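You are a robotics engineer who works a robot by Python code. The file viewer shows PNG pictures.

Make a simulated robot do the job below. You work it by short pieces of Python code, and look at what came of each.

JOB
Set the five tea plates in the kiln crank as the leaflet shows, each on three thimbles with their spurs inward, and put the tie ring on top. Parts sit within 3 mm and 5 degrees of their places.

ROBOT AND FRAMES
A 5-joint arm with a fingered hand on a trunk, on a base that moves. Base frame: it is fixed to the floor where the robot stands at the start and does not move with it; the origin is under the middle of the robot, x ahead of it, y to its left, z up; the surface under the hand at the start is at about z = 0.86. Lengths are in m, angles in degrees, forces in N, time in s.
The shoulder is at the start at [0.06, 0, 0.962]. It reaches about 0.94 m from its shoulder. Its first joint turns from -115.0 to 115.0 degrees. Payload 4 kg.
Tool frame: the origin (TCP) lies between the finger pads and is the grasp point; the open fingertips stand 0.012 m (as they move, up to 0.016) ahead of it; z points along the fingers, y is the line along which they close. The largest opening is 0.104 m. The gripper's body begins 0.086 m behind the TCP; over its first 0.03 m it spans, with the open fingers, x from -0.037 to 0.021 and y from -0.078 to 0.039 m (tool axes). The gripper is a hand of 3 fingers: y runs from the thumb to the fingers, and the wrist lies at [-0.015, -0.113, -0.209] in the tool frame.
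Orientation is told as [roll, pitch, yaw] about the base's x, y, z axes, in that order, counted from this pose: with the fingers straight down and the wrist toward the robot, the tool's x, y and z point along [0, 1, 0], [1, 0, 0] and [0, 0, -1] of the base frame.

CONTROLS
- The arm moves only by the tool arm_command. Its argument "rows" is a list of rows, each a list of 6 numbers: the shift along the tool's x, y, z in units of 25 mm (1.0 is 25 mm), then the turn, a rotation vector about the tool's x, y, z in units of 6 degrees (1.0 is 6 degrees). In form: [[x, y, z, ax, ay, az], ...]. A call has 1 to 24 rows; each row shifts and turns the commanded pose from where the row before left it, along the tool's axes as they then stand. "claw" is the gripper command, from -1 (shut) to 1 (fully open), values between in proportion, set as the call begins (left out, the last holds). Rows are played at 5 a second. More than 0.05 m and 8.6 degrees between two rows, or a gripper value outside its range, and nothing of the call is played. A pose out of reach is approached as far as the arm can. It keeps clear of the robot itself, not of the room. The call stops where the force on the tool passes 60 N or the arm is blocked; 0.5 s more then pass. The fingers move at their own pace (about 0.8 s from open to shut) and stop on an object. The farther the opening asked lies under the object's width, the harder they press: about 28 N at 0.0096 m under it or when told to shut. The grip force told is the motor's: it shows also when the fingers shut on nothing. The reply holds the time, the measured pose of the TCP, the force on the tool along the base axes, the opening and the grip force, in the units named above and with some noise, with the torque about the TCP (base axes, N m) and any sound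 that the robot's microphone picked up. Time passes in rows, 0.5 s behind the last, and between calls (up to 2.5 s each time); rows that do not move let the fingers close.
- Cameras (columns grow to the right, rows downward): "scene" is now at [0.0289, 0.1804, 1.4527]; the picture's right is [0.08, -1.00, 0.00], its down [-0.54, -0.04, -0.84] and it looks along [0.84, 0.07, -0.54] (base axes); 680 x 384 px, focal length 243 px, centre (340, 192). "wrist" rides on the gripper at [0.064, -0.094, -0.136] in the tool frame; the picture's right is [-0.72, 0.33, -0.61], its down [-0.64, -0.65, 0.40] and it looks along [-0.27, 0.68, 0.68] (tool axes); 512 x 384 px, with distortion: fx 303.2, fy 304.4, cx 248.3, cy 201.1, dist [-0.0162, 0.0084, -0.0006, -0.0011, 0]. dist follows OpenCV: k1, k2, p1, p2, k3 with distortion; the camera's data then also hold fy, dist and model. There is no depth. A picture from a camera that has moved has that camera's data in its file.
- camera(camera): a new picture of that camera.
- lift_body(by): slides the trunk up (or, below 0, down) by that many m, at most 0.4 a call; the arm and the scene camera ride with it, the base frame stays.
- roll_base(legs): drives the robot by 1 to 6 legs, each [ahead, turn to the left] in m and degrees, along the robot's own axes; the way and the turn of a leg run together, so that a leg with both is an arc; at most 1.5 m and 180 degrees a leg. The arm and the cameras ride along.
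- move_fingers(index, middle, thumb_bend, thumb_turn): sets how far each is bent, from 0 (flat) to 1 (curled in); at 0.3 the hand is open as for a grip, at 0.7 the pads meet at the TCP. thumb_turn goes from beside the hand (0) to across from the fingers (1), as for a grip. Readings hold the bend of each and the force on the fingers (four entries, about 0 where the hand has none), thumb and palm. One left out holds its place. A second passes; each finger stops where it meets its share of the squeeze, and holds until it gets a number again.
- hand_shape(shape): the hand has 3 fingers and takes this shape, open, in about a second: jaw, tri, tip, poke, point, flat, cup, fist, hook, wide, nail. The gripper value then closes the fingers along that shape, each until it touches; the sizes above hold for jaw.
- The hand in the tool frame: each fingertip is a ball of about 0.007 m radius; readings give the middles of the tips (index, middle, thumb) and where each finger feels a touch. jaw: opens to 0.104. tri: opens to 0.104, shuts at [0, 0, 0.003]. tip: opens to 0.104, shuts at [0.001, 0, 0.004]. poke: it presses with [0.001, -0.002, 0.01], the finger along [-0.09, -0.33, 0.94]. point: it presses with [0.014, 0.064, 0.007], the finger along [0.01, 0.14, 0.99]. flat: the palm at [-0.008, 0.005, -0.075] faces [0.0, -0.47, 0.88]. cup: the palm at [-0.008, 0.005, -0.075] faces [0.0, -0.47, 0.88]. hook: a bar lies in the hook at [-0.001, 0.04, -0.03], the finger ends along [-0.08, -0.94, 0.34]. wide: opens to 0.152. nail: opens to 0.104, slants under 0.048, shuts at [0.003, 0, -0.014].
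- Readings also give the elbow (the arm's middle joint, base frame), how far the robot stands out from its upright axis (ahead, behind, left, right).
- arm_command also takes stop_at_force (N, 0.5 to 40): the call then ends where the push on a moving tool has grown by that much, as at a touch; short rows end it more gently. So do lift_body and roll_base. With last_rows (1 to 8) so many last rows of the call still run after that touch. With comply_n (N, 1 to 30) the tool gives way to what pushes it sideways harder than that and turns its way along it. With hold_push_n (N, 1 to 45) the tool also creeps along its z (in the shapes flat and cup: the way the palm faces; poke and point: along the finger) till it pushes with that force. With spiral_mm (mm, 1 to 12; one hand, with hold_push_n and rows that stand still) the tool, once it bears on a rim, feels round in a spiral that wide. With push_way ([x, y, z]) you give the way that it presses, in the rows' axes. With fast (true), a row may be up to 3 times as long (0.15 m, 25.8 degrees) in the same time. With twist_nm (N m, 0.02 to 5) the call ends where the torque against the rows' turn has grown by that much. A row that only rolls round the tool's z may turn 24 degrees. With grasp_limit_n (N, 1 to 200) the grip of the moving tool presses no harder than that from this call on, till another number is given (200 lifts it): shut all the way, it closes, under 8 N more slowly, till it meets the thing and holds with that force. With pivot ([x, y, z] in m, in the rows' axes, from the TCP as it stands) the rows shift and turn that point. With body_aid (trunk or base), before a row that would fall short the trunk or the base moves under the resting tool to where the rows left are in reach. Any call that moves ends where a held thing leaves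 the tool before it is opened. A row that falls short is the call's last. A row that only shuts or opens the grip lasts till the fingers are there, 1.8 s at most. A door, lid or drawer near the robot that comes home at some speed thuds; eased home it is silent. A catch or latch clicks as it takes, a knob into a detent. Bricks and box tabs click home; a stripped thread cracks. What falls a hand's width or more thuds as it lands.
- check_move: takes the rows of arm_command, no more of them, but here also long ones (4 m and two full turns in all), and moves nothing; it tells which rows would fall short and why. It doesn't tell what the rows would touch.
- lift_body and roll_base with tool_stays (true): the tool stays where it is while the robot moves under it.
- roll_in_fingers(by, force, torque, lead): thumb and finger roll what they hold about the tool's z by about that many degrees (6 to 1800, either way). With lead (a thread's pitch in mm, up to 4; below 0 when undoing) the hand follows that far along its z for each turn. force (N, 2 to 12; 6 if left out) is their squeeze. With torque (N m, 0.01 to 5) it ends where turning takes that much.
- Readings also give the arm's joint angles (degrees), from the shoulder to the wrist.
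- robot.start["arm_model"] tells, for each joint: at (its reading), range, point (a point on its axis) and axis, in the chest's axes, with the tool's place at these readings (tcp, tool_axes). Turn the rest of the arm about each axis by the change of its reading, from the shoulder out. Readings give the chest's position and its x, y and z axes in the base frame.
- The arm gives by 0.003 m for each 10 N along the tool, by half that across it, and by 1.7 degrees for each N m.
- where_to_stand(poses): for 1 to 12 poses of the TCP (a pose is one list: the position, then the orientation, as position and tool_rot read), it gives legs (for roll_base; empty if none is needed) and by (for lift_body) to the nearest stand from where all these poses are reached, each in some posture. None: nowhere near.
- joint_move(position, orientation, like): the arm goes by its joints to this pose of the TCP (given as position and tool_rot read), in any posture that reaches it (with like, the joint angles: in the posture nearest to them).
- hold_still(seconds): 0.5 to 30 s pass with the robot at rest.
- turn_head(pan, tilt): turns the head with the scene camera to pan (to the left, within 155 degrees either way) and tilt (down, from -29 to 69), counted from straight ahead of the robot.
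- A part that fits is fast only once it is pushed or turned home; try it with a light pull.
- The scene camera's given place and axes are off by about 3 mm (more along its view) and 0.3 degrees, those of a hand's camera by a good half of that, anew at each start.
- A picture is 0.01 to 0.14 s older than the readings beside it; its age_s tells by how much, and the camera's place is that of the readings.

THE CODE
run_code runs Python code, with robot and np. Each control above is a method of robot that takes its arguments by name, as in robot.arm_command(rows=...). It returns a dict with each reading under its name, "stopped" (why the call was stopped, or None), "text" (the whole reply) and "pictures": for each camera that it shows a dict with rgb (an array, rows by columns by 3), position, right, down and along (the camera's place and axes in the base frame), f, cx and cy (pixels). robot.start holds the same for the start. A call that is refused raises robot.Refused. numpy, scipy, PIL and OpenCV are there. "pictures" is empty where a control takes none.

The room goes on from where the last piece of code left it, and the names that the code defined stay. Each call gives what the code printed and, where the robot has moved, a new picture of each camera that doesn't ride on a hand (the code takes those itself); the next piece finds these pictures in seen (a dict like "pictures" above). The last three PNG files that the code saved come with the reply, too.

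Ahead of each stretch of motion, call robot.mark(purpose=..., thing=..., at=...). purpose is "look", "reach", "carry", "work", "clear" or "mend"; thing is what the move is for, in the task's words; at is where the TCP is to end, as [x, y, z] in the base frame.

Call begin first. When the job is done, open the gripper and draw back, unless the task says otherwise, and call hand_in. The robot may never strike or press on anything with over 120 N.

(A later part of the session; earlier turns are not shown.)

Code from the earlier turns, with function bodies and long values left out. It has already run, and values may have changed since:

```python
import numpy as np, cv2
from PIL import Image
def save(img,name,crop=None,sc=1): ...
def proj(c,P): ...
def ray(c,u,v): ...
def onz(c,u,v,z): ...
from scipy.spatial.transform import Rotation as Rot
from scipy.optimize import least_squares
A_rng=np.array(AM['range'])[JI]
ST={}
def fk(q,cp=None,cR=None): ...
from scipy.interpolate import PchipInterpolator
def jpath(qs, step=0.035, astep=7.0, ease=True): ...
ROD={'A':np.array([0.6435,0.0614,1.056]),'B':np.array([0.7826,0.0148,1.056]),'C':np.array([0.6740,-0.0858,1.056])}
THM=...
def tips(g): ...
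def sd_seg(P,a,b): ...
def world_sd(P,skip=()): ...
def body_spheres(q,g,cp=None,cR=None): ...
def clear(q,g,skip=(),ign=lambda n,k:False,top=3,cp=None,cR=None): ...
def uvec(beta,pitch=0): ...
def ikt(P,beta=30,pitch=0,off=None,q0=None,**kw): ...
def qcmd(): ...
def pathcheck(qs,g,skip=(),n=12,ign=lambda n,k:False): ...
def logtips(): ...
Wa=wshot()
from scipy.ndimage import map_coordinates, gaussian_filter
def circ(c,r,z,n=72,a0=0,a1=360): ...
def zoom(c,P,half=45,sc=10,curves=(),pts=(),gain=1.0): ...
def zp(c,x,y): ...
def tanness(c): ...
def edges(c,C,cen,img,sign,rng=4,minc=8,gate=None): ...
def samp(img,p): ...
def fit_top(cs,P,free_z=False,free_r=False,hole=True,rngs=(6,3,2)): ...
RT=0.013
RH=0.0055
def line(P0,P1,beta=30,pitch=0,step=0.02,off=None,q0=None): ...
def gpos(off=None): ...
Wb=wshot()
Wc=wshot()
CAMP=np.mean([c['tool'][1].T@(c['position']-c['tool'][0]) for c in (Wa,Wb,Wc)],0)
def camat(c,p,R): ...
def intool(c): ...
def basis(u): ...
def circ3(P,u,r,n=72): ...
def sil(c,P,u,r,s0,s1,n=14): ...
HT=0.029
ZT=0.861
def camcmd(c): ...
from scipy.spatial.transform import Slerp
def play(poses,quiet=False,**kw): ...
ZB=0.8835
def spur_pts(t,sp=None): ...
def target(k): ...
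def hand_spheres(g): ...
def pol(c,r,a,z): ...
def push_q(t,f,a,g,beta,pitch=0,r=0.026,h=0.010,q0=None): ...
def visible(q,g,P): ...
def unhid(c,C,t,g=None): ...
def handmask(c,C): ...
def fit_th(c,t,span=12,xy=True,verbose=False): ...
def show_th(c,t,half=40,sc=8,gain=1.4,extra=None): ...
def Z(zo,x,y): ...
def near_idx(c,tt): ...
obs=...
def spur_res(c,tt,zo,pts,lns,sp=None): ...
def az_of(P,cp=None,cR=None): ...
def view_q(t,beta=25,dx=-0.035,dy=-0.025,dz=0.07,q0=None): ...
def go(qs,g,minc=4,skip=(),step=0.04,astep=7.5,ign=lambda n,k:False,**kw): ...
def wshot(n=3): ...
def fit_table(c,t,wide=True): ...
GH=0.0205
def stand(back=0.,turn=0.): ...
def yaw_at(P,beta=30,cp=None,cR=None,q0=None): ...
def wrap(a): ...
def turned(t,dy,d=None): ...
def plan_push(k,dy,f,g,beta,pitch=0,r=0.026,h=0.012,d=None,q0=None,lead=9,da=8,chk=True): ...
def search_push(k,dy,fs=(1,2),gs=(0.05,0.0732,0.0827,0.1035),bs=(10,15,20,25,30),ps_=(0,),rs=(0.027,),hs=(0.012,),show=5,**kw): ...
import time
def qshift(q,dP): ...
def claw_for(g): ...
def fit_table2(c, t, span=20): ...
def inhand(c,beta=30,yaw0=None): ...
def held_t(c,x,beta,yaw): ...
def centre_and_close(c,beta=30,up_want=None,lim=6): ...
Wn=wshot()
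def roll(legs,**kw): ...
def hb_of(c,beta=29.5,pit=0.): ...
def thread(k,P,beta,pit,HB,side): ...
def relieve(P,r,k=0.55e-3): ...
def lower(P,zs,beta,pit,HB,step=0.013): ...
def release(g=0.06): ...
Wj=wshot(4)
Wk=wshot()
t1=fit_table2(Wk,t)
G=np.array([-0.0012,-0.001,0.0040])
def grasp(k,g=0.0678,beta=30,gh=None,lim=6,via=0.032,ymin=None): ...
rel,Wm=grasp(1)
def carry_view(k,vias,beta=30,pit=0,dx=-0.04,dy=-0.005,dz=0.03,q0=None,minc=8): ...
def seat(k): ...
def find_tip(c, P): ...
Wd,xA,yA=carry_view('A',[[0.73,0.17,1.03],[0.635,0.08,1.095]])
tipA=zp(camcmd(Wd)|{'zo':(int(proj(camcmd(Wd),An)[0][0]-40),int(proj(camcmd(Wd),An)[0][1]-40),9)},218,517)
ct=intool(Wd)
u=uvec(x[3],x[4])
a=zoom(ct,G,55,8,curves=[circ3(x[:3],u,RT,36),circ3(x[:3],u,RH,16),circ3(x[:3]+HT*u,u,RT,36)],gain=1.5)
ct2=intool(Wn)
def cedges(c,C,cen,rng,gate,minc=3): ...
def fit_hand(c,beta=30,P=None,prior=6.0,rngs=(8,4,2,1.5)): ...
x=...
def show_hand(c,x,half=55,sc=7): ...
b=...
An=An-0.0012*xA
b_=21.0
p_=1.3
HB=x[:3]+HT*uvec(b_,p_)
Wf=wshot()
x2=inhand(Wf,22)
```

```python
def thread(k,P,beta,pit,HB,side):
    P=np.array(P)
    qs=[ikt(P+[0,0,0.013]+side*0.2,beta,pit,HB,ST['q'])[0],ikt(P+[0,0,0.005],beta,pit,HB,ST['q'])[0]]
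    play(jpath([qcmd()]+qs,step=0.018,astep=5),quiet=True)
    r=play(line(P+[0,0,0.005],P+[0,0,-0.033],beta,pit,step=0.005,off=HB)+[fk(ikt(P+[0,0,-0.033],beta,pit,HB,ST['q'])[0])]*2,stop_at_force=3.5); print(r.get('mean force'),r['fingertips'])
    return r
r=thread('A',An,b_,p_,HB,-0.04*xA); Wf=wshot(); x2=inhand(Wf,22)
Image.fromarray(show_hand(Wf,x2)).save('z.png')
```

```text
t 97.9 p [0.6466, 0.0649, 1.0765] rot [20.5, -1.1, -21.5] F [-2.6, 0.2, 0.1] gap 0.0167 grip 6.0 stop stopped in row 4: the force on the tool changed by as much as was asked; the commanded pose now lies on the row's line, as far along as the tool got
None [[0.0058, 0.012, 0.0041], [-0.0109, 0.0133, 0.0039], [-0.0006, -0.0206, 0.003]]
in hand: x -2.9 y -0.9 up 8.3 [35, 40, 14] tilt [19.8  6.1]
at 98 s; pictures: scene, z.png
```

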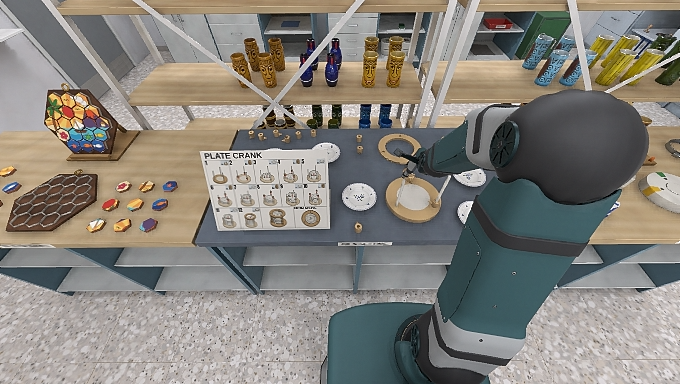

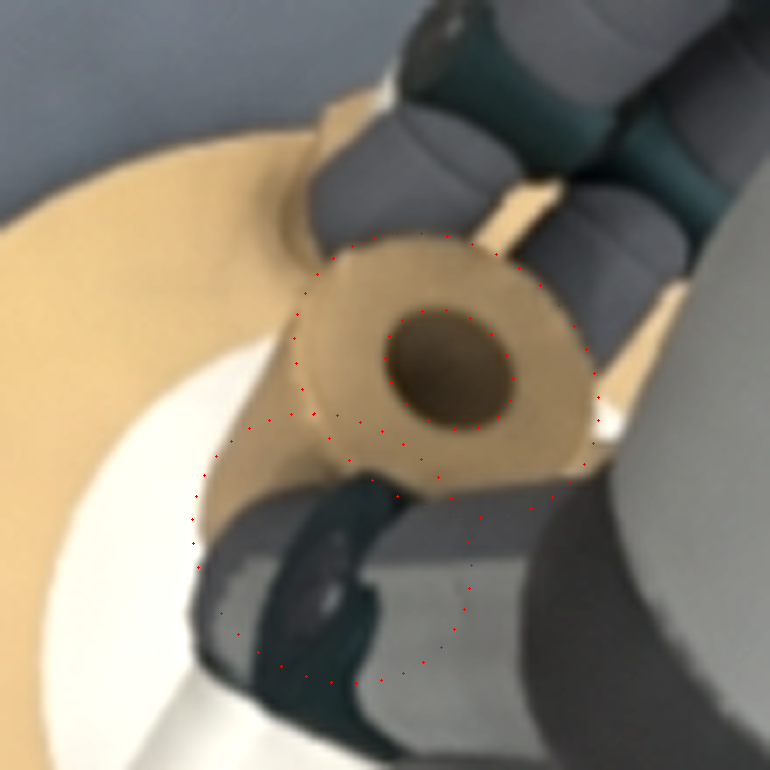

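```python
print(gpos(HB))
An=An+[-0.0018,0.0001,0]
z0=gpos(HB)[2]
r=play(line([*An[:2],z0],[*An[:2],z0-0.003],b_,p_,off=HB)+line([*An[:2],z0-0.003],An+[0,0,-0.036],b_,p_,step=0.005,off=HB)+[fk(ikt(An+[0,0,-0.036],b_,p_,HB,ST['q'])[0])]*2,stop_at_force=5); print(r.get('mean force'))
if not r['stopped']:
    An=relieve(An,r); HM=HB-0.019*uvec(b_,p_); Pm=An+[0,0,-0.036+0.019]
    r=play([fk(ikt(Pm-[0,0,0.006*i],b_+2.0*i,p_*(1-i/6),HM,ST['q'])[0]) for i in (1,2,3,3,3)]); print(r.get('mean force'),r['ft_torque'])
Wf=wshot(); x2=inhand(Wf,26); Image.fromarray(show_hand(Wf,x2)).save('z.png'); logtips()
```

```text
[0.64322453 0.06325907 1.04675   ]
t 99.6 p [0.6454, 0.0661, 1.0508] rot [20.6, -1.2, -21.5] F [0.2, 0.5, -0.2] gap 0.0157 grip 6.6 stop None
[0.3, 0.25, -0.68]
t 100.7 p [0.6451, 0.0619, 1.0306] rot [26.7, -0.8, -27.7] F [-0.1, 1.1, -0.2] gap 0.0157 grip 6.0 stop None
[0.29, 0.55, 0.27] [-0.04, 0.02, 0.01]
in hand: x 0.3 y 16.3 up -19.9 [33, 4, 26] tilt [24.1 -2.4]
gap 0.0157 bend [0.65, 0.66, 0.61, 1.0] tips [[0.0058, 0.012, 0.0041], [-0.0109, 0.0131, 0.0026], [0.0009, -0.0211, 0.0039]] ff [5.2, 3.7, 0.1, 0.0, 8.0, 0.1]
at 101 s; pictures: scene, z.png
```

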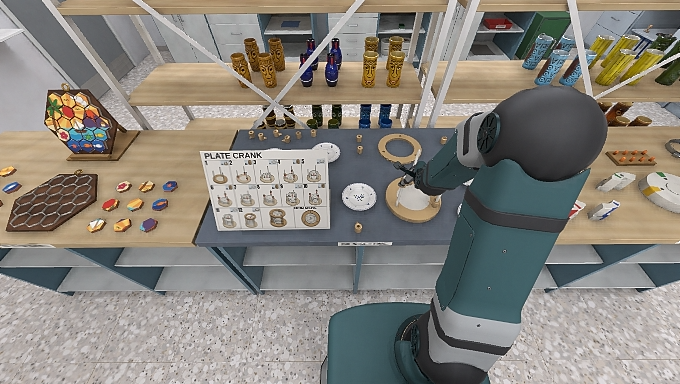

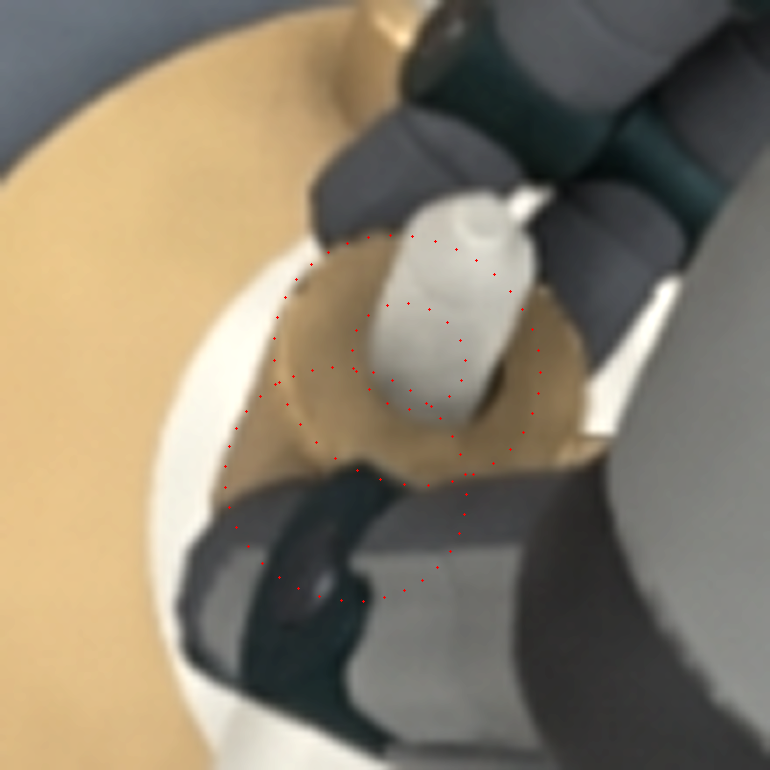

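```python
b_=27.;p_=0.65; HB=HM+0.019*uvec(b_,p_); An[:2]=gpos(HB)[:2]; print(An)
r=lower(An,ZB,b_,p_,HB); ROD['A'][:2]=An[:2]
hy=np.degrees(np.arctan2(ST['cmd'][1][1,1],ST['cmd'][1][0,1])); THM[1]=np.r_[An[:2],ZB,hy+rel]; print(THM[1],[round(target(k),1) for k in 'ABC'])
dy=wrap(target('A')-THM[1][3])
o=search_push(1,dy,fs=(0,2),gs=(0.0579,0.0732),bs=(15,21,27),ps_=(0,4),d=0,hs=(0.013,),rs=(0.026,))
```

```text
[0.64142453 0.06335907 1.056     ]
t 102.9 p [0.6448, 0.062, 0.9189] rot [26.7, -0.7, -27.8] F [0.6, 3.7, -0.6] gap 0.0167 grip 6.3 stop None
t 104.2 p [0.6458, 0.063, 0.9105] rot [26.8, -0.7, -27.8] F [0.2, 1.5, -0.1] gap 0.0153 grip 5.7 stop None
bottom at [0.6414 0.0634 0.8795] [0.642  0.0629 0.8872]
[ 6.41424534e-01  6.33590693e-02  8.83500000e-01 -9.43648967e+01] [np.float64(-48.0), np.float64(-167.9), np.float64(71.9)]
(5.0, 2, 0.0579, 21, 4, 0.026, 0.013, [(5.0, 'th1', 't0'), (5.0, 'th1', 't0'), (5.0, 'th1', 't0')], (22, 22))
(5.0, 2, 0.0732, 15, 4, 0.026, 0.013, [(5.0, 'th1', 't0'), (5.0, 'th1', 't0'), (5.0, 'th1', 't0')], (22, 22))
(5.0, 2, 0.0732, 21, 4, 0.026, 0.013, [(5.0, 'th1', 't0'), (5.0, 'th1', 't0'), (5.0, 'th1', 't0')], (22, 22))
(5.0, 2, 0.0732, 27, 4, 0.026, 0.013, [(5.0, 'th1', 't0'), (5.0, 'th1', 't0'), (5.0, 'th1', 't0')], (22, 22))
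(4.9, 2, 0.0579, 27, 4, 0.026, 0.013, [(4.9, 'base', 'm0'), (4.9, 'base', 'm0'), (4.9, 'base', 'm0')], (22, 22))
at 104 s; pictures: scene
```

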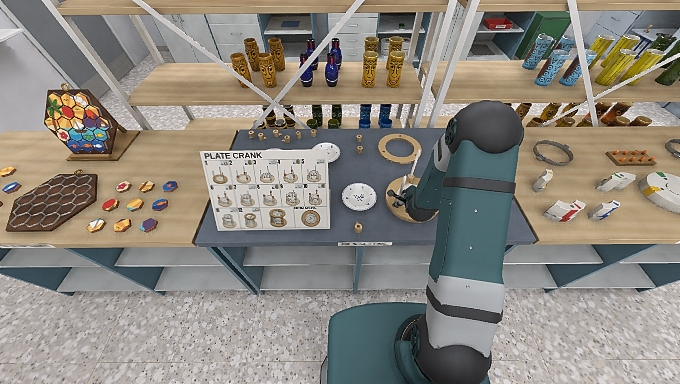

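```python
def cmd_on(prev,nxt,p):
    ab=nxt[0]-prev[0]
    if ab@ab<1e-10: return nxt
    s=float((p-prev[0])@ab/(ab@ab))
    return (prev[0]+s*ab, Slerp([0,1],Rot.from_matrix([prev[1],nxt[1]]))(np.clip(s,0,1)).as_matrix())
c=wshot(1); print(c['dev'],(ST['p']-ST['cmd'][0])*1e3)
ST['cmd']=(ST['cmd'][0]+[0,0,0.0066],ST['cmd'][1])
An=An+[0.0002,0.0006,0]; ROD['A'][:2]=An[:2]; THM[1][:2]=An[:2]
r=play(line([*An[:2],gpos(HB)[2]],[*An[:2],ZB-0.005],b_,p_,step=0.002,off=HB),stop_at_force=2.5); print('bottom at',gpos(HB).round(4),(ST['p']+ST['R']@HB).round(4))
```

```text
[ 0.94897627 -0.4573811   6.61842042] [ 0.6418596  -0.34101653  7.69842074]
t 105.5 p [0.6461, 0.0636, 0.9082] rot [26.7, -0.7, -27.7] F [-1.0, 0.5, 0.9] gap 0.0149 grip 5.5 stop stopped in row 4: the force on the tool changed by as much as was asked; the commanded pose now lies on the row's line, as far along as the tool got
bottom at [0.6416 0.064  0.8849] [0.6423 0.0635 0.8849]
at 106 s; pictures: scene
```

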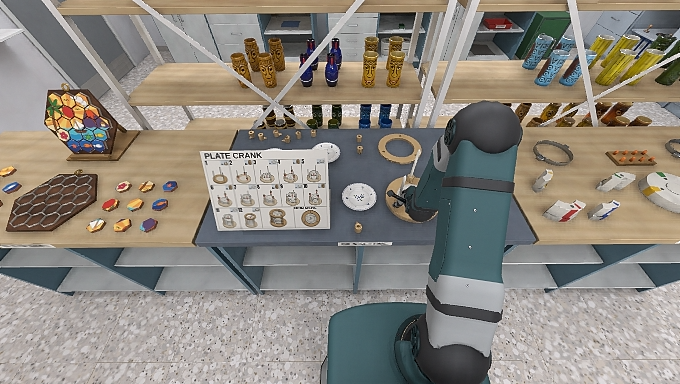

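```python
r=release(0.0579); Wh=wshot(); ta=fit_th(Wh,THM[1]); print(ta,Wh['dev'])
def show_push(qs,g,tn,k):
    p,R=fk(qs[-1]); ct=camat(Wh,p,R); print('in picture at',proj(ct,[tn[:3],tn[:3]+[0,0,HT],spur_pts(tn)[5]]).round(0).tolist(),'vis',round(visible(qs[-1],g,spur_pts(tn)[3:])*1e3,1))
for f,g,b,p in [(2,0.045,21,4),(2,0.0579,21,4),(2,0.035,21,4),(0,0.0579,15,0),(0,0.0579,15,4),(0,0.0579,10,0)]:
    qs,tn,cl,o_=plan_push(1,wrap(target('A')-THM[1][3]),f,g,b,p,0.026,0.013,d=0); print(f,g,b,p,cl,o_); show_push(qs,g,tn,1)
sv=THM[6].copy(); THM[6][3]=169; cpn=ST['cp'].copy(); ST['cp']=np.array([0.2329,0.0233,1.2022]); print('first push, model offset',plan_push(6,26,2,0.0827,29.3,0,0.026,0.011,d=0,chk=False)[3]); ST['cp']=cpn; THM[6]=sv
Image.fromarray(show_th(Wh,ta,50,8)).save('z.png')
```

```text
t 107.0 p [0.6462, 0.0636, 0.9079] rot [26.7, -0.7, -27.7] F [-0.1, -0.7, -0.3] gap 0.0565 grip 0.0 stop None
[ 6.41362889e-01  6.27487264e-02  8.83500000e-01 -1.05364897e+02] [-0.37121797 -1.49645769 -1.88000054]
2 0.045 21 4 [(4.6, 'th1', 't1'), (5.0, 'base', 'm0'), (5.0, 'base', 'm0')] (22, 22)
in picture at [[160.0, 336.0], [169.0, 312.0], [210.0, 288.0]] vis -2.1
2 0.0579 21 4 [(5.0, 'th1', 't0'), (5.0, 'th1', 't0'), (5.0, 'th1', 't0')] (22, 22)
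in picture at [[154.0, 347.0], [162.0, 325.0], [206.0, 297.0]] vis -2.0
2 0.035 21 4 [(4.0, 'th1', 't1'), (4.4, 'base', 'm0'), (4.4, 'base', 'm0')] (22, 22)
in picture at [[165.0, 326.0], [175.0, 302.0], [214.0, 280.0]] vis -2.2
0 0.0579 15 0 [(1.2, 'base', 'm0'), (1.2, 'base', 'm0'), (1.2, 'base', 'm0')] (22, 22)
in picture at [[203.0, 225.0], [218.0, 200.0], [246.0, 198.0]] vis -4.5
0 0.0579 15 4 [(1.2, 'base', 'm0'), (1.2, 'base', 'm0'), (1.2, 'base', 'm0')] (22, 22)
in picture at [[203.0, 224.0], [219.0, 197.0], [246.0, 198.0]] vis -4.7
0 0.0579 10 0 [(2.7, 'base', 'm0'), (2.7, 'base', 'm0'), (2.7, 'base', 'm0')] (22, 22)
in picture at [[202.0, 219.0], [221.0, 196.0], [248.0, 198.0]] vis -5.1
first push, model offset (24, 23)
at 107 s; pictures: scene, z.png
```

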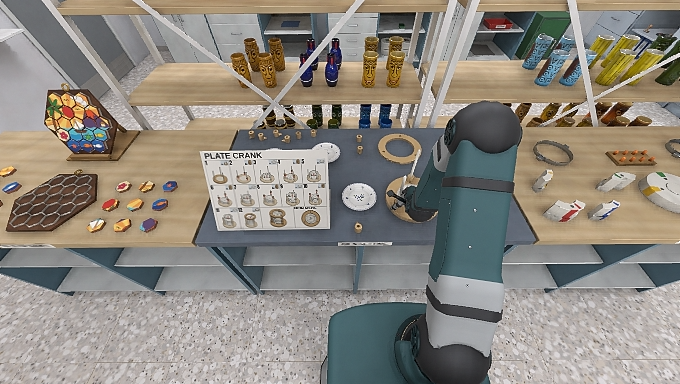

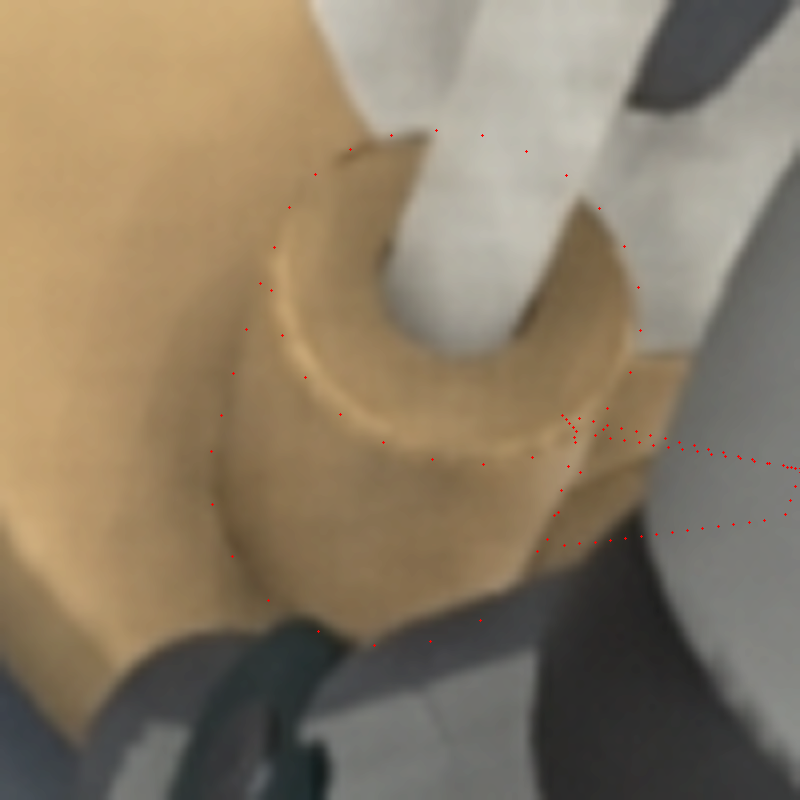

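```python
THM[1][3]=-92; g=0.0565
qs,tn,cl,o_=plan_push(1,wrap(target('A')-0.7-THM[1][3]),2,g,22,4,0.026,0.013,d=0,lead=6); print(cl,o_)
t=THM[1]; robot.mark(purpose='work',thing='thimble spur, turned inward',at=list(map(float,fk(qs[-1])[0])))
pre=[push_q(t,2,180,g,25,2,0.031,0.017),push_q(t,2,212,g,23,4,0.028,0.014),qs[0]]
print(pathcheck([qcmd()]+pre,g))
r=play(jpath([qcmd()]+pre,step=0.012,ease=False)+[fk(q) for q in qs[1:]]); THM[1]=tn
Wi=wshot(4); ta=fit_th(Wi,tn,8); print(ta,target('A'),Wi['dev'])
Image.fromarray(show_th(Wi,ta,55,8)).save('z.png'); print(Wi['zo']); save(Wi['rgb'],'w.png',None,2)
```

```text
[(5.0, 'th1', 't0'), (5.0, 'th1', 't0'), (5.0, 'th1', 't0')] (22, 22)
[(2.2, 'sp1', 't0'), (5.0, 'th1', 't0'), (5.5, 'base', 'm0'), (12.1, 'rodA', 'palm')]
t 109.4 p [0.6838, 0.0217, 0.8993] rot [21.7, -4.0, -26.0] F [-0.1, 0.5, 0.2] gap 0.0563 grip 0.0 stop None
[  0.64324436   0.06395037   0.8835     -49.77699751] -48.28170619940828 [ 2.76958348 -0.16595403 -2.09320179]
(101, 274, 8)
at 110 s; pictures: scene, z.png, w.png
```

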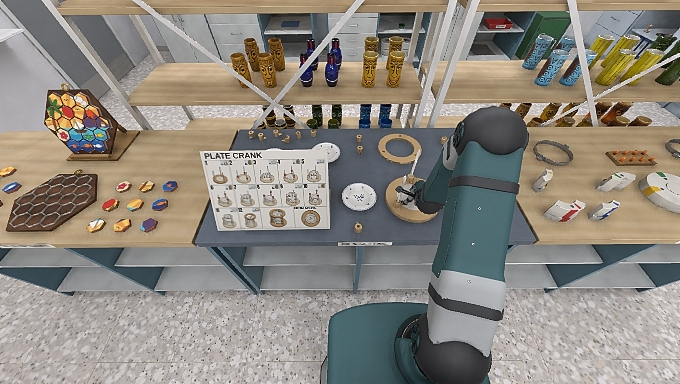

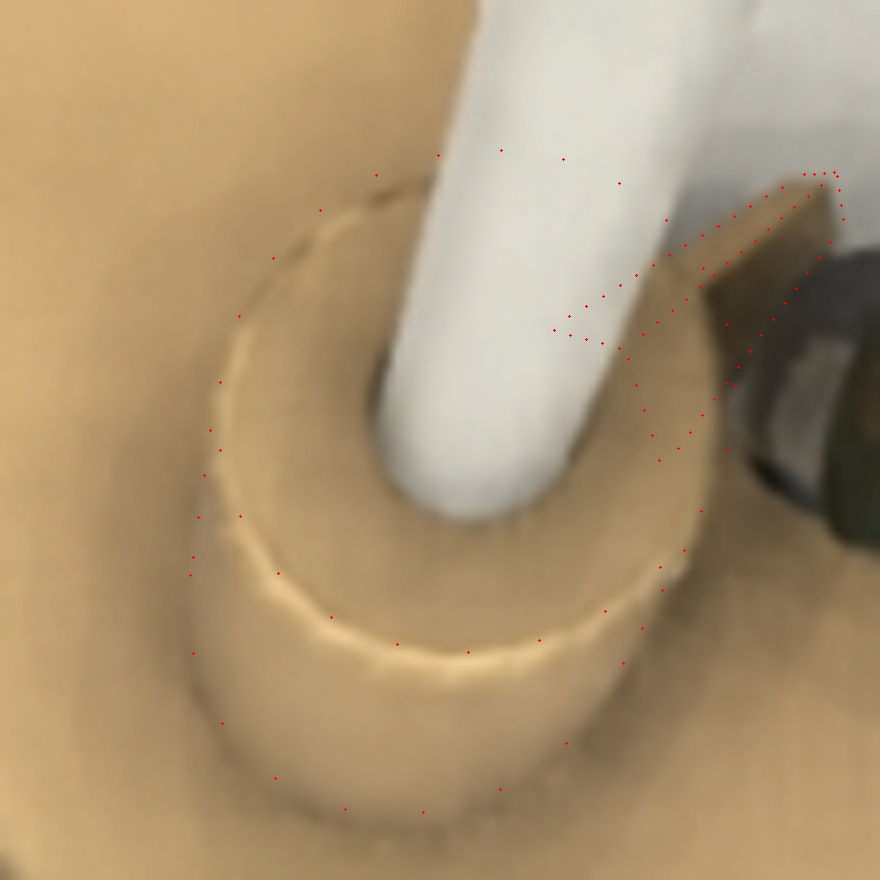

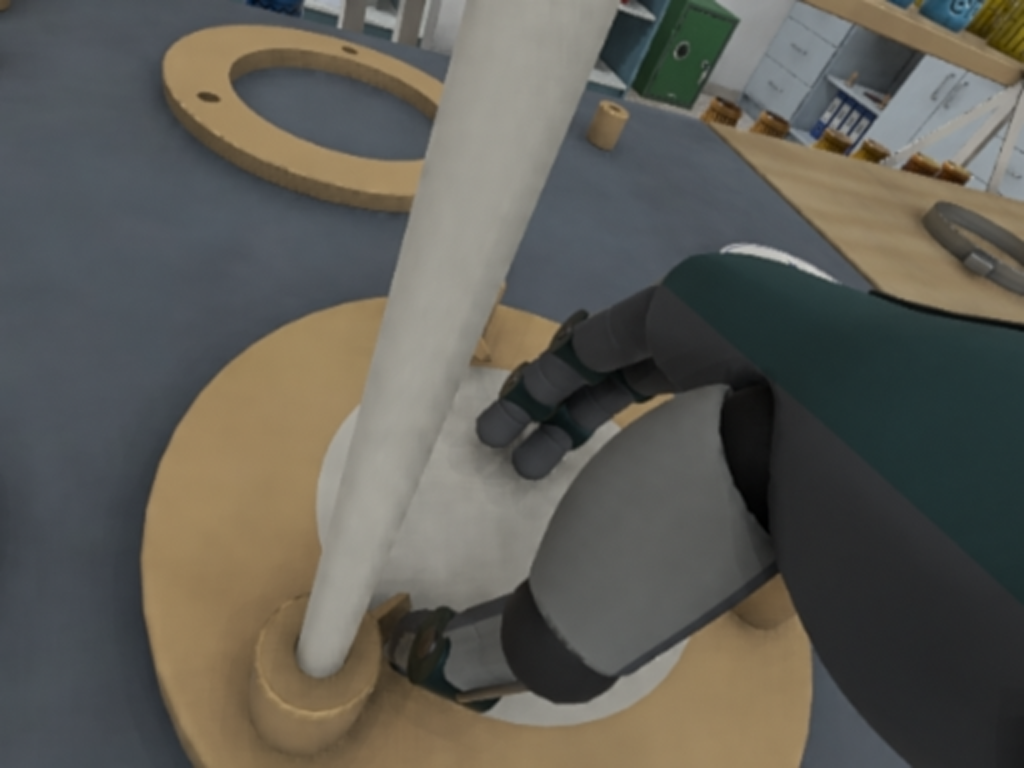

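```python
def ring_pts(c,t,rr,rng):
    o=np.array(c['position']); az=np.degrees(np.arctan2(o[1]-t[1],o[0]-t[0])); C=circ(t,rr,t[2]+HT-0.0003,44,az-105,az+105)
    ok=unhid(c,C+[0,0,0.001],t)&handmask(c,C); uv=proj(c,C); tg=np.gradient(uv,axis=0); n=np.c_[tg[:,1],-tg[:,0]]; n/=np.linalg.norm(n,axis=1)[:,None]
    L=c['rgb'][...,0].astype(float); s=np.arange(-rng-2,rng+2.01,0.25); out=[]; w=[]
    for p,d,k in zip(uv,n,ok):
        if not k: continue
        X=p+s[:,None]*d; v=map_coordinates(L,[X[:,1],X[:,0]],order=3,prefilter=False,mode='nearest')
        sc=np.minimum(v[8:-8]-v[:-16],v[8:-8]-v[16:])+0.5*(2*v[8:-8]-v[:-16]-v[16:]); i=np.argmax(sc)
        if sc[i]>5 and 0<i<len(sc)-1 and min(v[i+8]-v[i],v[i+8]-v[i+16])>1: out.append(X[i+8]); w.append(min(sc[i],25)/25)
    return np.array(out).reshape(-1,2),np.array(w)
RR=0.0126
def fit_ring(c,t,free=False):
    t=np.array(t,float); rr=RR; n=0
    for rng in (5,2.5,1.5):
        E,w=ring_pts(c,t,rr,rng); n=len(E)
        if n<8: break
        X=np.array([onz(c,*e,t[2]+HT-0.0003)[:2] for e in E])*1e3
        s=least_squares(lambda x:np.r_[w*(np.linalg.norm(X-x[:2],axis=1)-(x[2] if free else RR*1e3)),0.01*(x[2]-RR*1e3)],np.r_[t[:2]*1e3,RR*1e3],loss='cauchy',f_scale=0.15); t[:2]=s.x[:2]*1e-3; rr=s.x[2]*1e-3
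    return t,rr,n
for c,tt in [(Wk,t1),(Wm,fit_table2(Wm,t1)),(Wa,np.r_[1.0904,-0.1414,ZT,-24]),(Wb,np.r_[1.043,-0.2584,ZT,150])]:
    P=fit_top([c],tt[:3]+[0,0,HT])[0]; a=fit_ring(c,np.r_[P[:2],tt[2:]],True); b=fit_ring(c,np.r_[P[:2],tt[2:]]); print(((a[0][:2]-P[:2])*1e3).round(2),round(a[1],5),a[2],((b[0][:2]-P[:2])*1e3).round(2))
def fit_rod_th(c,t,span=8):
    t2,_,n=fit_ring(c,t); t2=fit_th(c,t2,span,xy=False); return t2,n
ims=[]
for c,tt in [(Wi,THM[1]),(Wj,THM[4]),(obs[0][0],THM[6]),(Wd,THM[6]),(Wj,THM[6])]:
    t2,n=fit_rod_th(c,tt); print(t2.round(4),n); ims.append(show_th(c,t2,50 if c is Wi else 40 if c is not Wd else 20,8 if c is Wi else 10 if c is not Wd else 20))
print([round(target(k),1) for k in 'ABC'])
Image.fromarray(np.vstack([np.hstack(ims[:2]),np.hstack(ims[2:4])])).save('z.png')
```

```text
[0.3  0.02] 0.01211 17 [ 0.83 -0.01]
[ 0.24 -0.07] 0.01222 13 [ 0.62 -0.42]
[0.36 0.19] 0.01246 21 [0.5  0.29]
[ 0.06 -0.19] 0.0123 11 [ 0.45 -0.37]
[  0.6423   0.0641   0.8835 -48.3973] 32
[ 0.6716 -0.0824  0.8835 74.5643] 36
[7.843000e-01 1.620000e-02 8.835000e-01 1.947683e+02] 37
[7.862000e-01 1.550000e-02 8.835000e-01 1.952679e+02] 30
[7.836000e-01 1.790000e-02 8.835000e-01 1.963569e+02] 24
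[np.float64(-48.3), np.float64(-168.0), np.float64(71.9)]
at 110 s; pictures: z.png
```

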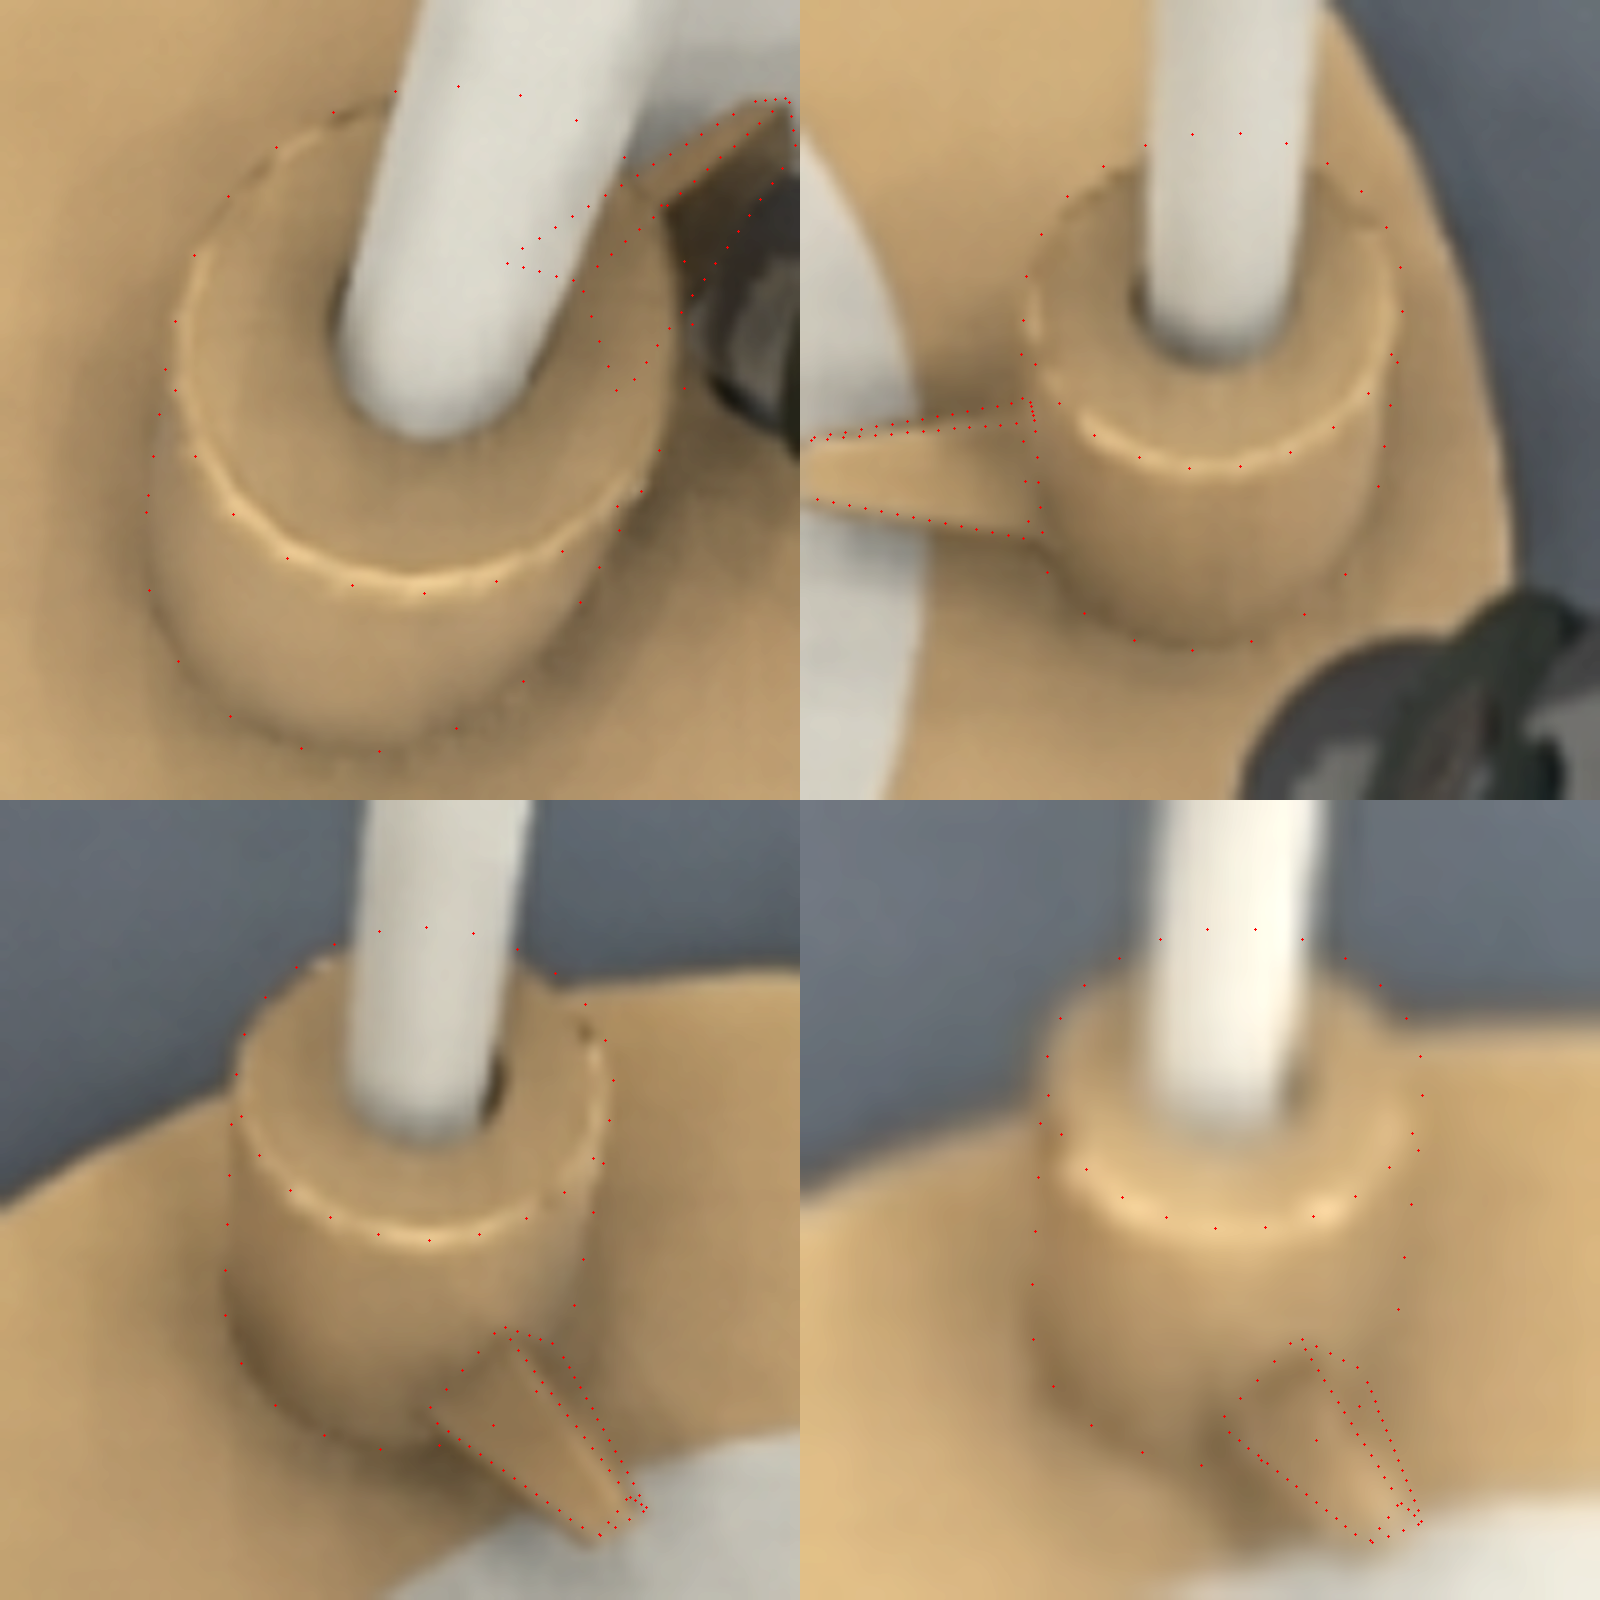

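```python
RR=0.01225
for c,tt in [(Wi,THM[1]),(Wj,THM[4]),(obs[0][0],THM[6]),(Wd,THM[6]),(Wj,THM[6])]: print(fit_rod_th(c,tt)[0].round(4).tolist())
THM[1][3]=-48.5; THM[6][:2]=[0.7838,0.0168]; THM[6][3]=195.2
o=search_push(6,-3.2,fs=(0,),gs=(0.0565,),bs=(8,15,22),ps_=(0,4),d=0,hs=(0.014,),rs=(0.026,0.028),lead=12,show=8)
```

```text
[0.6419, 0.0642, 0.8835, -48.1361]
[0.6713, -0.0821, 0.8835, 73.3347]
[0.784, 0.0163, 0.8835, 195.5018]
[0.7859, 0.0156, 0.8835, 195.8214]
[0.7833, 0.0176, 0.8835, 195.7871]
(-10.7, 0, 0.0565, 8, 4, 0.028, 0.014, [(-10.7, 'rodA', 'cam'), (-4.9, 'rodA', 'cam'), (-4.2, 'rodA', 'cam')], (19, 19))
(-12.2, 0, 0.0565, 8, 4, 0.026, 0.014, [(-12.2, 'rodA', 'cam'), (-6.5, 'rodA', 'cam'), (-5.9, 'rodA', 'cam')], (20, 20))
(-14.6, 0, 0.0565, 15, 4, 0.028, 0.014, [(-14.6, 'rodA', 'cam'), (-8.5, 'rodA', 'cam'), (-7.8, 'rodA', 'cam')], (19, 19))
(-15.7, 0, 0.0565, 22, 4, 0.028, 0.014, [(-15.7, 'rodA', 'cam'), (-9.8, 'rodA', 'cam'), (-9.2, 'rodA', 'cam')], (19, 19))
(-15.8, 0, 0.0565, 15, 4, 0.026, 0.014, [(-15.8, 'rodA', 'cam'), (-10.0, 'rodA', 'cam'), (-9.3, 'rodA', 'cam')], (20, 20))
(-16.4, 0, 0.0565, 15, 0, 0.026, 0.014, [(-16.4, 'rodA', 'cam'), (-15.8, 'rodA', 'cam'), (-15.4, 'rodA', 'cam')], (20, 20))
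(-17.2, 0, 0.0565, 22, 4, 0.026, 0.014, [(-17.2, 'rodA', 'cam'), (-11.4, 'rodA', 'cam'), (-10.8, 'rodA', 'cam')], (20, 20))
(-17.4, 0, 0.0565, 22, 0, 0.026, 0.014, [(-17.4, 'rodA', 'cam'), (-17.2, 'rodA', 'cam'), (-16.5, 'rodA', 'cam')], (20, 20))
at 110 s; pictures: none, as the robot has not moved
```

```python
print(clear(qcmd(),0.0565,top=6))
def quick_search(k,a,gs,bs,ps_,fs=(0,1,2),r=0.027,h=0.0135,n=8,q0=None):
    t=THM[k]; out=[]
    for f in fs:
      for g in gs:
        for b in bs:
          for p in ps_:
            q,e=ikt(pol(t,r,a,t[2]+h),b,p,tips(g)[f],np.array([0,50,100,0,b*1.45]) if q0 is None else q0)
            if e>1: continue
            own='imt'[f]
            c=clear(q,g,ign=lambda n,kk:(n[0]==own and n[1]=='0' and kk in('sp%d'%k,'th%d'%k,'base','table')),top=3); big=clear(q,g,ign=lambda n,kk:len(n)==2,top=1)
            out.append((min(c[0][0]*2,big[0][0]),f,g,b,p,c,big))
    out.sort(key=lambda x:-x[0])
    for o in out[:n]: print(o)
    return out
o=quick_search(6,217,(0.03,0.0565,0.0732),(0,8,15,22,30),(-4,0,4,8,12))
```

```text
[(0.2, 'sp1', 't0'), (5.0, 'th1', 't0'), (5.5, 'base', 'm0'), (14.0, 'rodA', 't0'), (28.0, 'table', 'm0'), (32.2, 'sp6', 'i0')]
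(9.2, 2, 0.0732, 8, -4, [(5.2, 'th6', 't1'), (8.4, 'sp6', 't1'), (9.2, 'rodB', 'palm')], [(9.2, 'rodB', 'palm')])
(8.6, 2, 0.0565, 8, -4, [(6.5, 'th6', 't1'), (7.6, 'sp6', 't1'), (8.6, 'rodB', 'palm')], [(8.6, 'rodB', 'palm')])
(8.5, 2, 0.0732, 8, 8, [(7.0, 'th6', 't1'), (7.2, 'sp6', 't1'), (8.5, 'rodB', 'palm')], [(8.5, 'rodB', 'palm')])
(8.4, 2, 0.0565, 8, 4, [(6.6, 'sp6', 't1'), (7.7, 'th6', 't1'), (8.4, 'rodB', 'palm')], [(8.4, 'rodB', 'palm')])
(8.4, 2, 0.0732, 8, 0, [(5.8, 'th6', 't1'), (8.0, 'sp6', 't1'), (8.4, 'rodB', 'palm')], [(8.4, 'rodB', 'palm')])
(7.4, 2, 0.0565, 8, 0, [(7.1, 'sp6', 't1'), (7.1, 'th6', 't1'), (7.4, 'rodB', 'palm')], [(7.4, 'rodB', 'palm')])
(7.4, 2, 0.0565, 15, -4, [(6.3, 'base', 'm0'), (7.4, 'rodC', 'wrist'), (7.9, 'sp6', 't1')], [(7.4, 'rodC', 'wrist')])
(7.4, 2, 0.0732, 8, 4, [(6.4, 'th6', 't1'), (7.4, 'rodB', 'palm'), (7.6, 'sp6', 't1')], [(7.4, 'rodB', 'palm')])
at 110 s; pictures: none, as the robot has not moved
```

```python
best=None
for b in (9,11,13):
  for p in (-3,0,3):
    qs,tn,cl,o_=plan_push(6,-3.3,2,0.0698,b,p,0.027,0.0135,d=0,lead=9); big=min(clear(q,0.0698,ign=lambda n,kk:len(n)==2,top=1)[0] for q in (qs[0],qs[-1])); print(b,p,big,cl[0],o_)
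    if best is None or big[0]>best[0][0]: best=(big,b,p,qs,tn)
big,b,p,qs,tn=best; g=0.0698; t=THM[1]
q1=push_q(t,2,-78,0.06,21,4,0.036,0.02); q2,_=ikt([0.70,0.008,ZB+0.03],16,2,tips(0.065)[2],ST['q']); q3=qshift(qs[0],[-0.012,-0.003,0.01])
print(b,p,pathcheck([qcmd(),q1,q2,q3,qs[0]],0.065))
```

```text
9 -3 (9.9, 'rodB', 'palm') (5.8, 'th6', 't1') (20, 20)
9 0 (8.4, 'rodB', 'palm') (6.0, 'th6', 't0') (20, 20)
9 3 (8.1, 'rodB', 'palm') (6.0, 'th6', 't0') (20, 20)
11 -3 (12.2, 'rodC', 'wrist') (6.0, 'th6', 't0') (20, 20)
11 0 (9.4, 'rodC', 'wrist') (6.0, 'th6', 't0') (20, 20)
11 3 (7.6, 'rodC', 'wrist') (6.0, 'th6', 't0') (20, 20)
13 -3 (8.1, 'rodC', 'wrist') (6.0, 'th6', 't0') (20, 20)
13 0 (5.9, 'rodC', 'wrist') (5.9, 'rodC', 'wrist') (20, 20)
13 3 (4.7, 'rodC', 'wrist') (4.7, 'rodC', 'wrist') (20, 20)
11 -3 [(-6.8, 'rodA', 'cam'), (-0.3, 'rodC', 'roll'), (1.1, 'sp1', 't0'), (2.6, 'th1', 't0')]
at 110 s; pictures: none, as the robot has not moved
```

```python
def path_q(qs,n=10):
    qs=np.array(qs); d=[0]
    for a,b in zip(qs[:-1],qs[1:]):
        pa,Ra=fk(a);pb,Rb=fk(b); d.append(d[-1]+max(np.linalg.norm(pb-pa)/0.035,np.degrees(Rot.from_matrix(Ra.T@Rb).magnitude())/7,1e-3))
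    return PchipInterpolator(d,qs,axis=0)(np.linspace(0,d[-1],n*len(qs))),d[-1]
def opt_path(head,vias,tail,g,want=0.014,n=7,iters=150,skip=(),seed=0,sig=2.0):
    rs=np.random.RandomState(seed); vias=np.array(vias,float)
    def cost(V):
        Q,L=path_q(list(head)+list(V)+list(tail),n); pen=0
        if (V<A_rng[:,0]+1).any() or (V>A_rng[:,1]-1).any(): return 1e9
        SS=[body_spheres(q,g) for q in Q]; S=np.vstack([s[0] for s in SS]); fin=np.tile(np.array([len(x)==2 for x in SS[0][1]]),len(Q))
        D=np.min([v for k,v in world_sd(S[:,:3],skip).items()],0)-S[:,3]; D=np.where(fin,D*2,D).reshape(len(Q),-1).min(1)
        return (np.maximum(want-D,0)**2).mean()*1e6+0.1*L
    cb=cost(vias)
    for i in range(iters):
        V=vias.copy(); j=rs.randint(len(V)); V[j]+=rs.randn(5)*sig*np.array([0.5,1,1,1.5,2])*rs.choice([0.4,1]); c=cost(V)
        if c<cb: cb,vias=c,V
    return list(vias),cb
t_=time.time()
v1=qshift(q1,[0,0,0.035]); v2=qshift(qs[0],[-0.025,0.004,0.045])
print(pathcheck([qcmd(),q1,v1,v2,qs[0]],0.065))
V,cb=opt_path([qcmd(),q1],[v1,v2],[qs[0]],0.065,iters=80); print(cb,pathcheck([qcmd(),q1]+V+[qs[0]],0.065),time.time()-t_)
print(pathcheck([qcmd(),q1]+V+[qs[0]],0.065,ign=lambda n,k:len(n)==2))
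```

```text
[(1.1, 'sp1', 't0'), (2.6, 'th1', 't0'), (4.4, 'sp6', 't0'), (5.2, 'th6', 't0')]
5.370771882500778 [(1.1, 'sp1', 't0'), (2.6, 'th1', 't0'), (4.4, 'sp6', 't0'), (5.2, 'th6', 't0')] 6.606370210647583
[(12.2, 'rodC', 'wrist'), (18.5, 'rodB', 'palm'), (34.1, 'rodA', 'cam'), (57.0, 'th4', 'palm')]
at 110 s; pictures: none, as the robot has not moved
```

```python
robot.mark(purpose='work',thing='back thimble spur, trimmed inward',at=list(map(float,fk(qs[-1])[0])))
ps=jpath([qcmd(),q1]+V+[qs[0]],step=0.02,astep=5)
r=play(ps[:-3],claw=claw_for(0.0732)); assert np.linalg.norm(r['wrist_force'])<2.5
r=play(ps[-3:],stop_at_force=3); logtips(); assert not r['stopped']
Wi=wshot(4); tb,n=fit_rod_th(Wi,THM[6]); print(tb,n,Wi['dev'])
Image.fromarray(show_th(Wi,tb,55,8)).save('z.png'); save(Wi['rgb'],'w.png',None,2)
```

```text
t 112.4 p [0.7828, -0.0187, 0.9345] rot [9.1, 2.7, -16.8] F [-0.2, 0.3, -0.1] gap 0.067 grip 0.1 stop None
t 114.5 p [0.8038, -0.0177, 0.8949] rot [10.6, 3.1, -18.9] F [0.0, 0.3, 0.3] gap 0.067 grip 0.0 stop None
gap 0.067 bend [0.43, 0.43, 0.45, 1.0] tips [[0.0057, 0.0416, 0.0035], [-0.0109, 0.0417, 0.0038], [-0.0004, -0.042, 0.004]] ff [0.0, 0.0, 0.0, 0.1, 0.0, 0.0]
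[7.83836782e-01 1.70145153e-02 8.83500000e-01 1.95579158e+02] 30 [ 0.91994912 -1.21629266 -2.87178753]
at 115 s; pictures: scene, z.png, w.png
```

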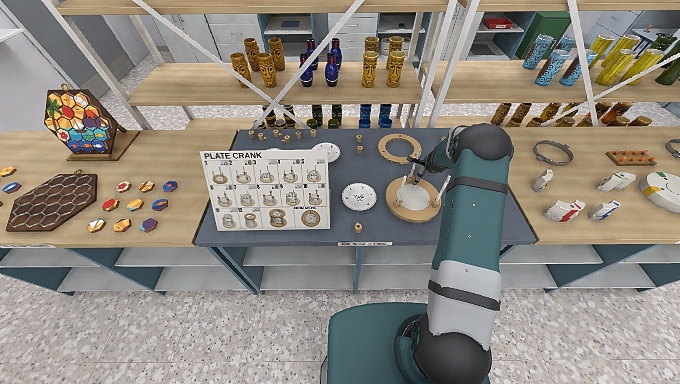

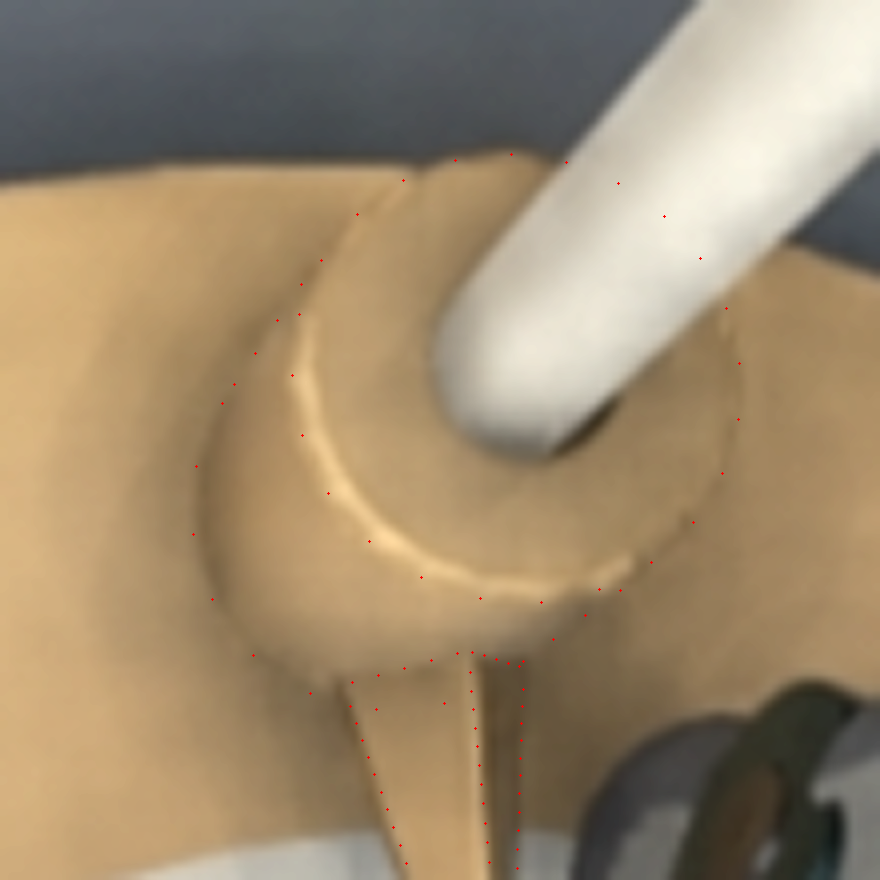

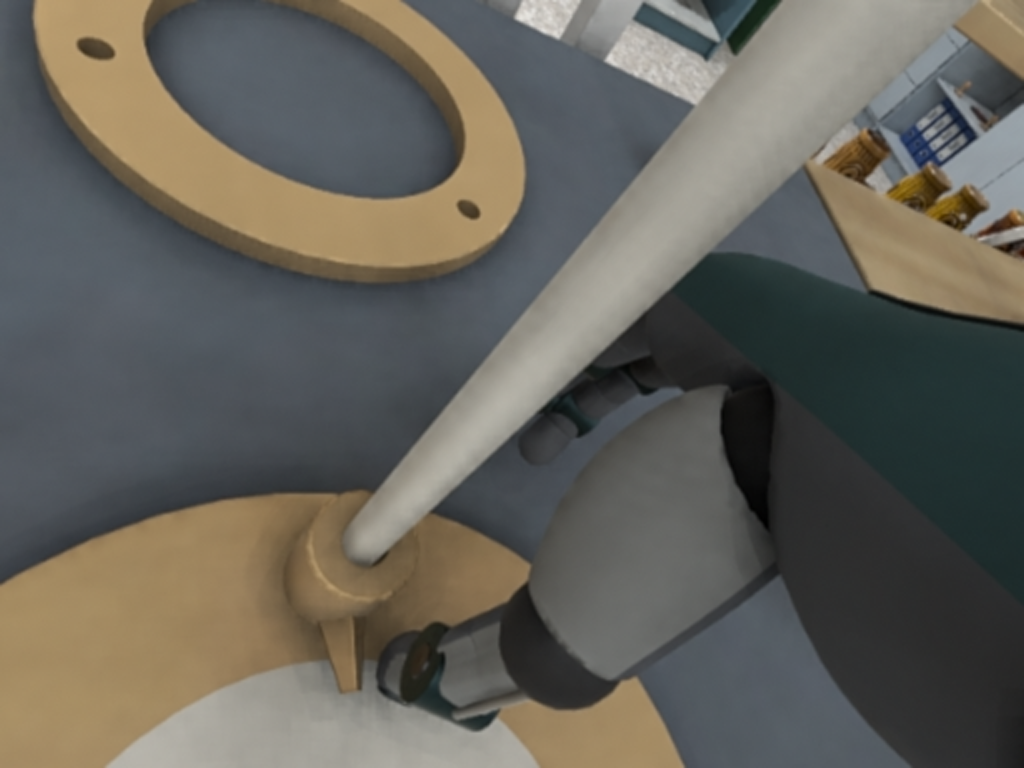

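```python
r=play([fk(q) for q in qs[1:]]); Wi=wshot(4); tb,n=fit_rod_th(Wi,tn); print(tb,n,target('B')%360)
Image.fromarray(show_th(Wi,tb,65,6)).save('z.png')
```

```text
t 115.2 p [0.8012, -0.0128, 0.8959] rot [10.8, 3.1, -18.6] F [-0.4, 0.6, -0.8] gap 0.067 grip 0.1 stop None
[7.83487713e-01 1.75228811e-02 8.83500000e-01 1.93638428e+02] 30 191.97168240244798
at 115 s; pictures: scene, z.png
```

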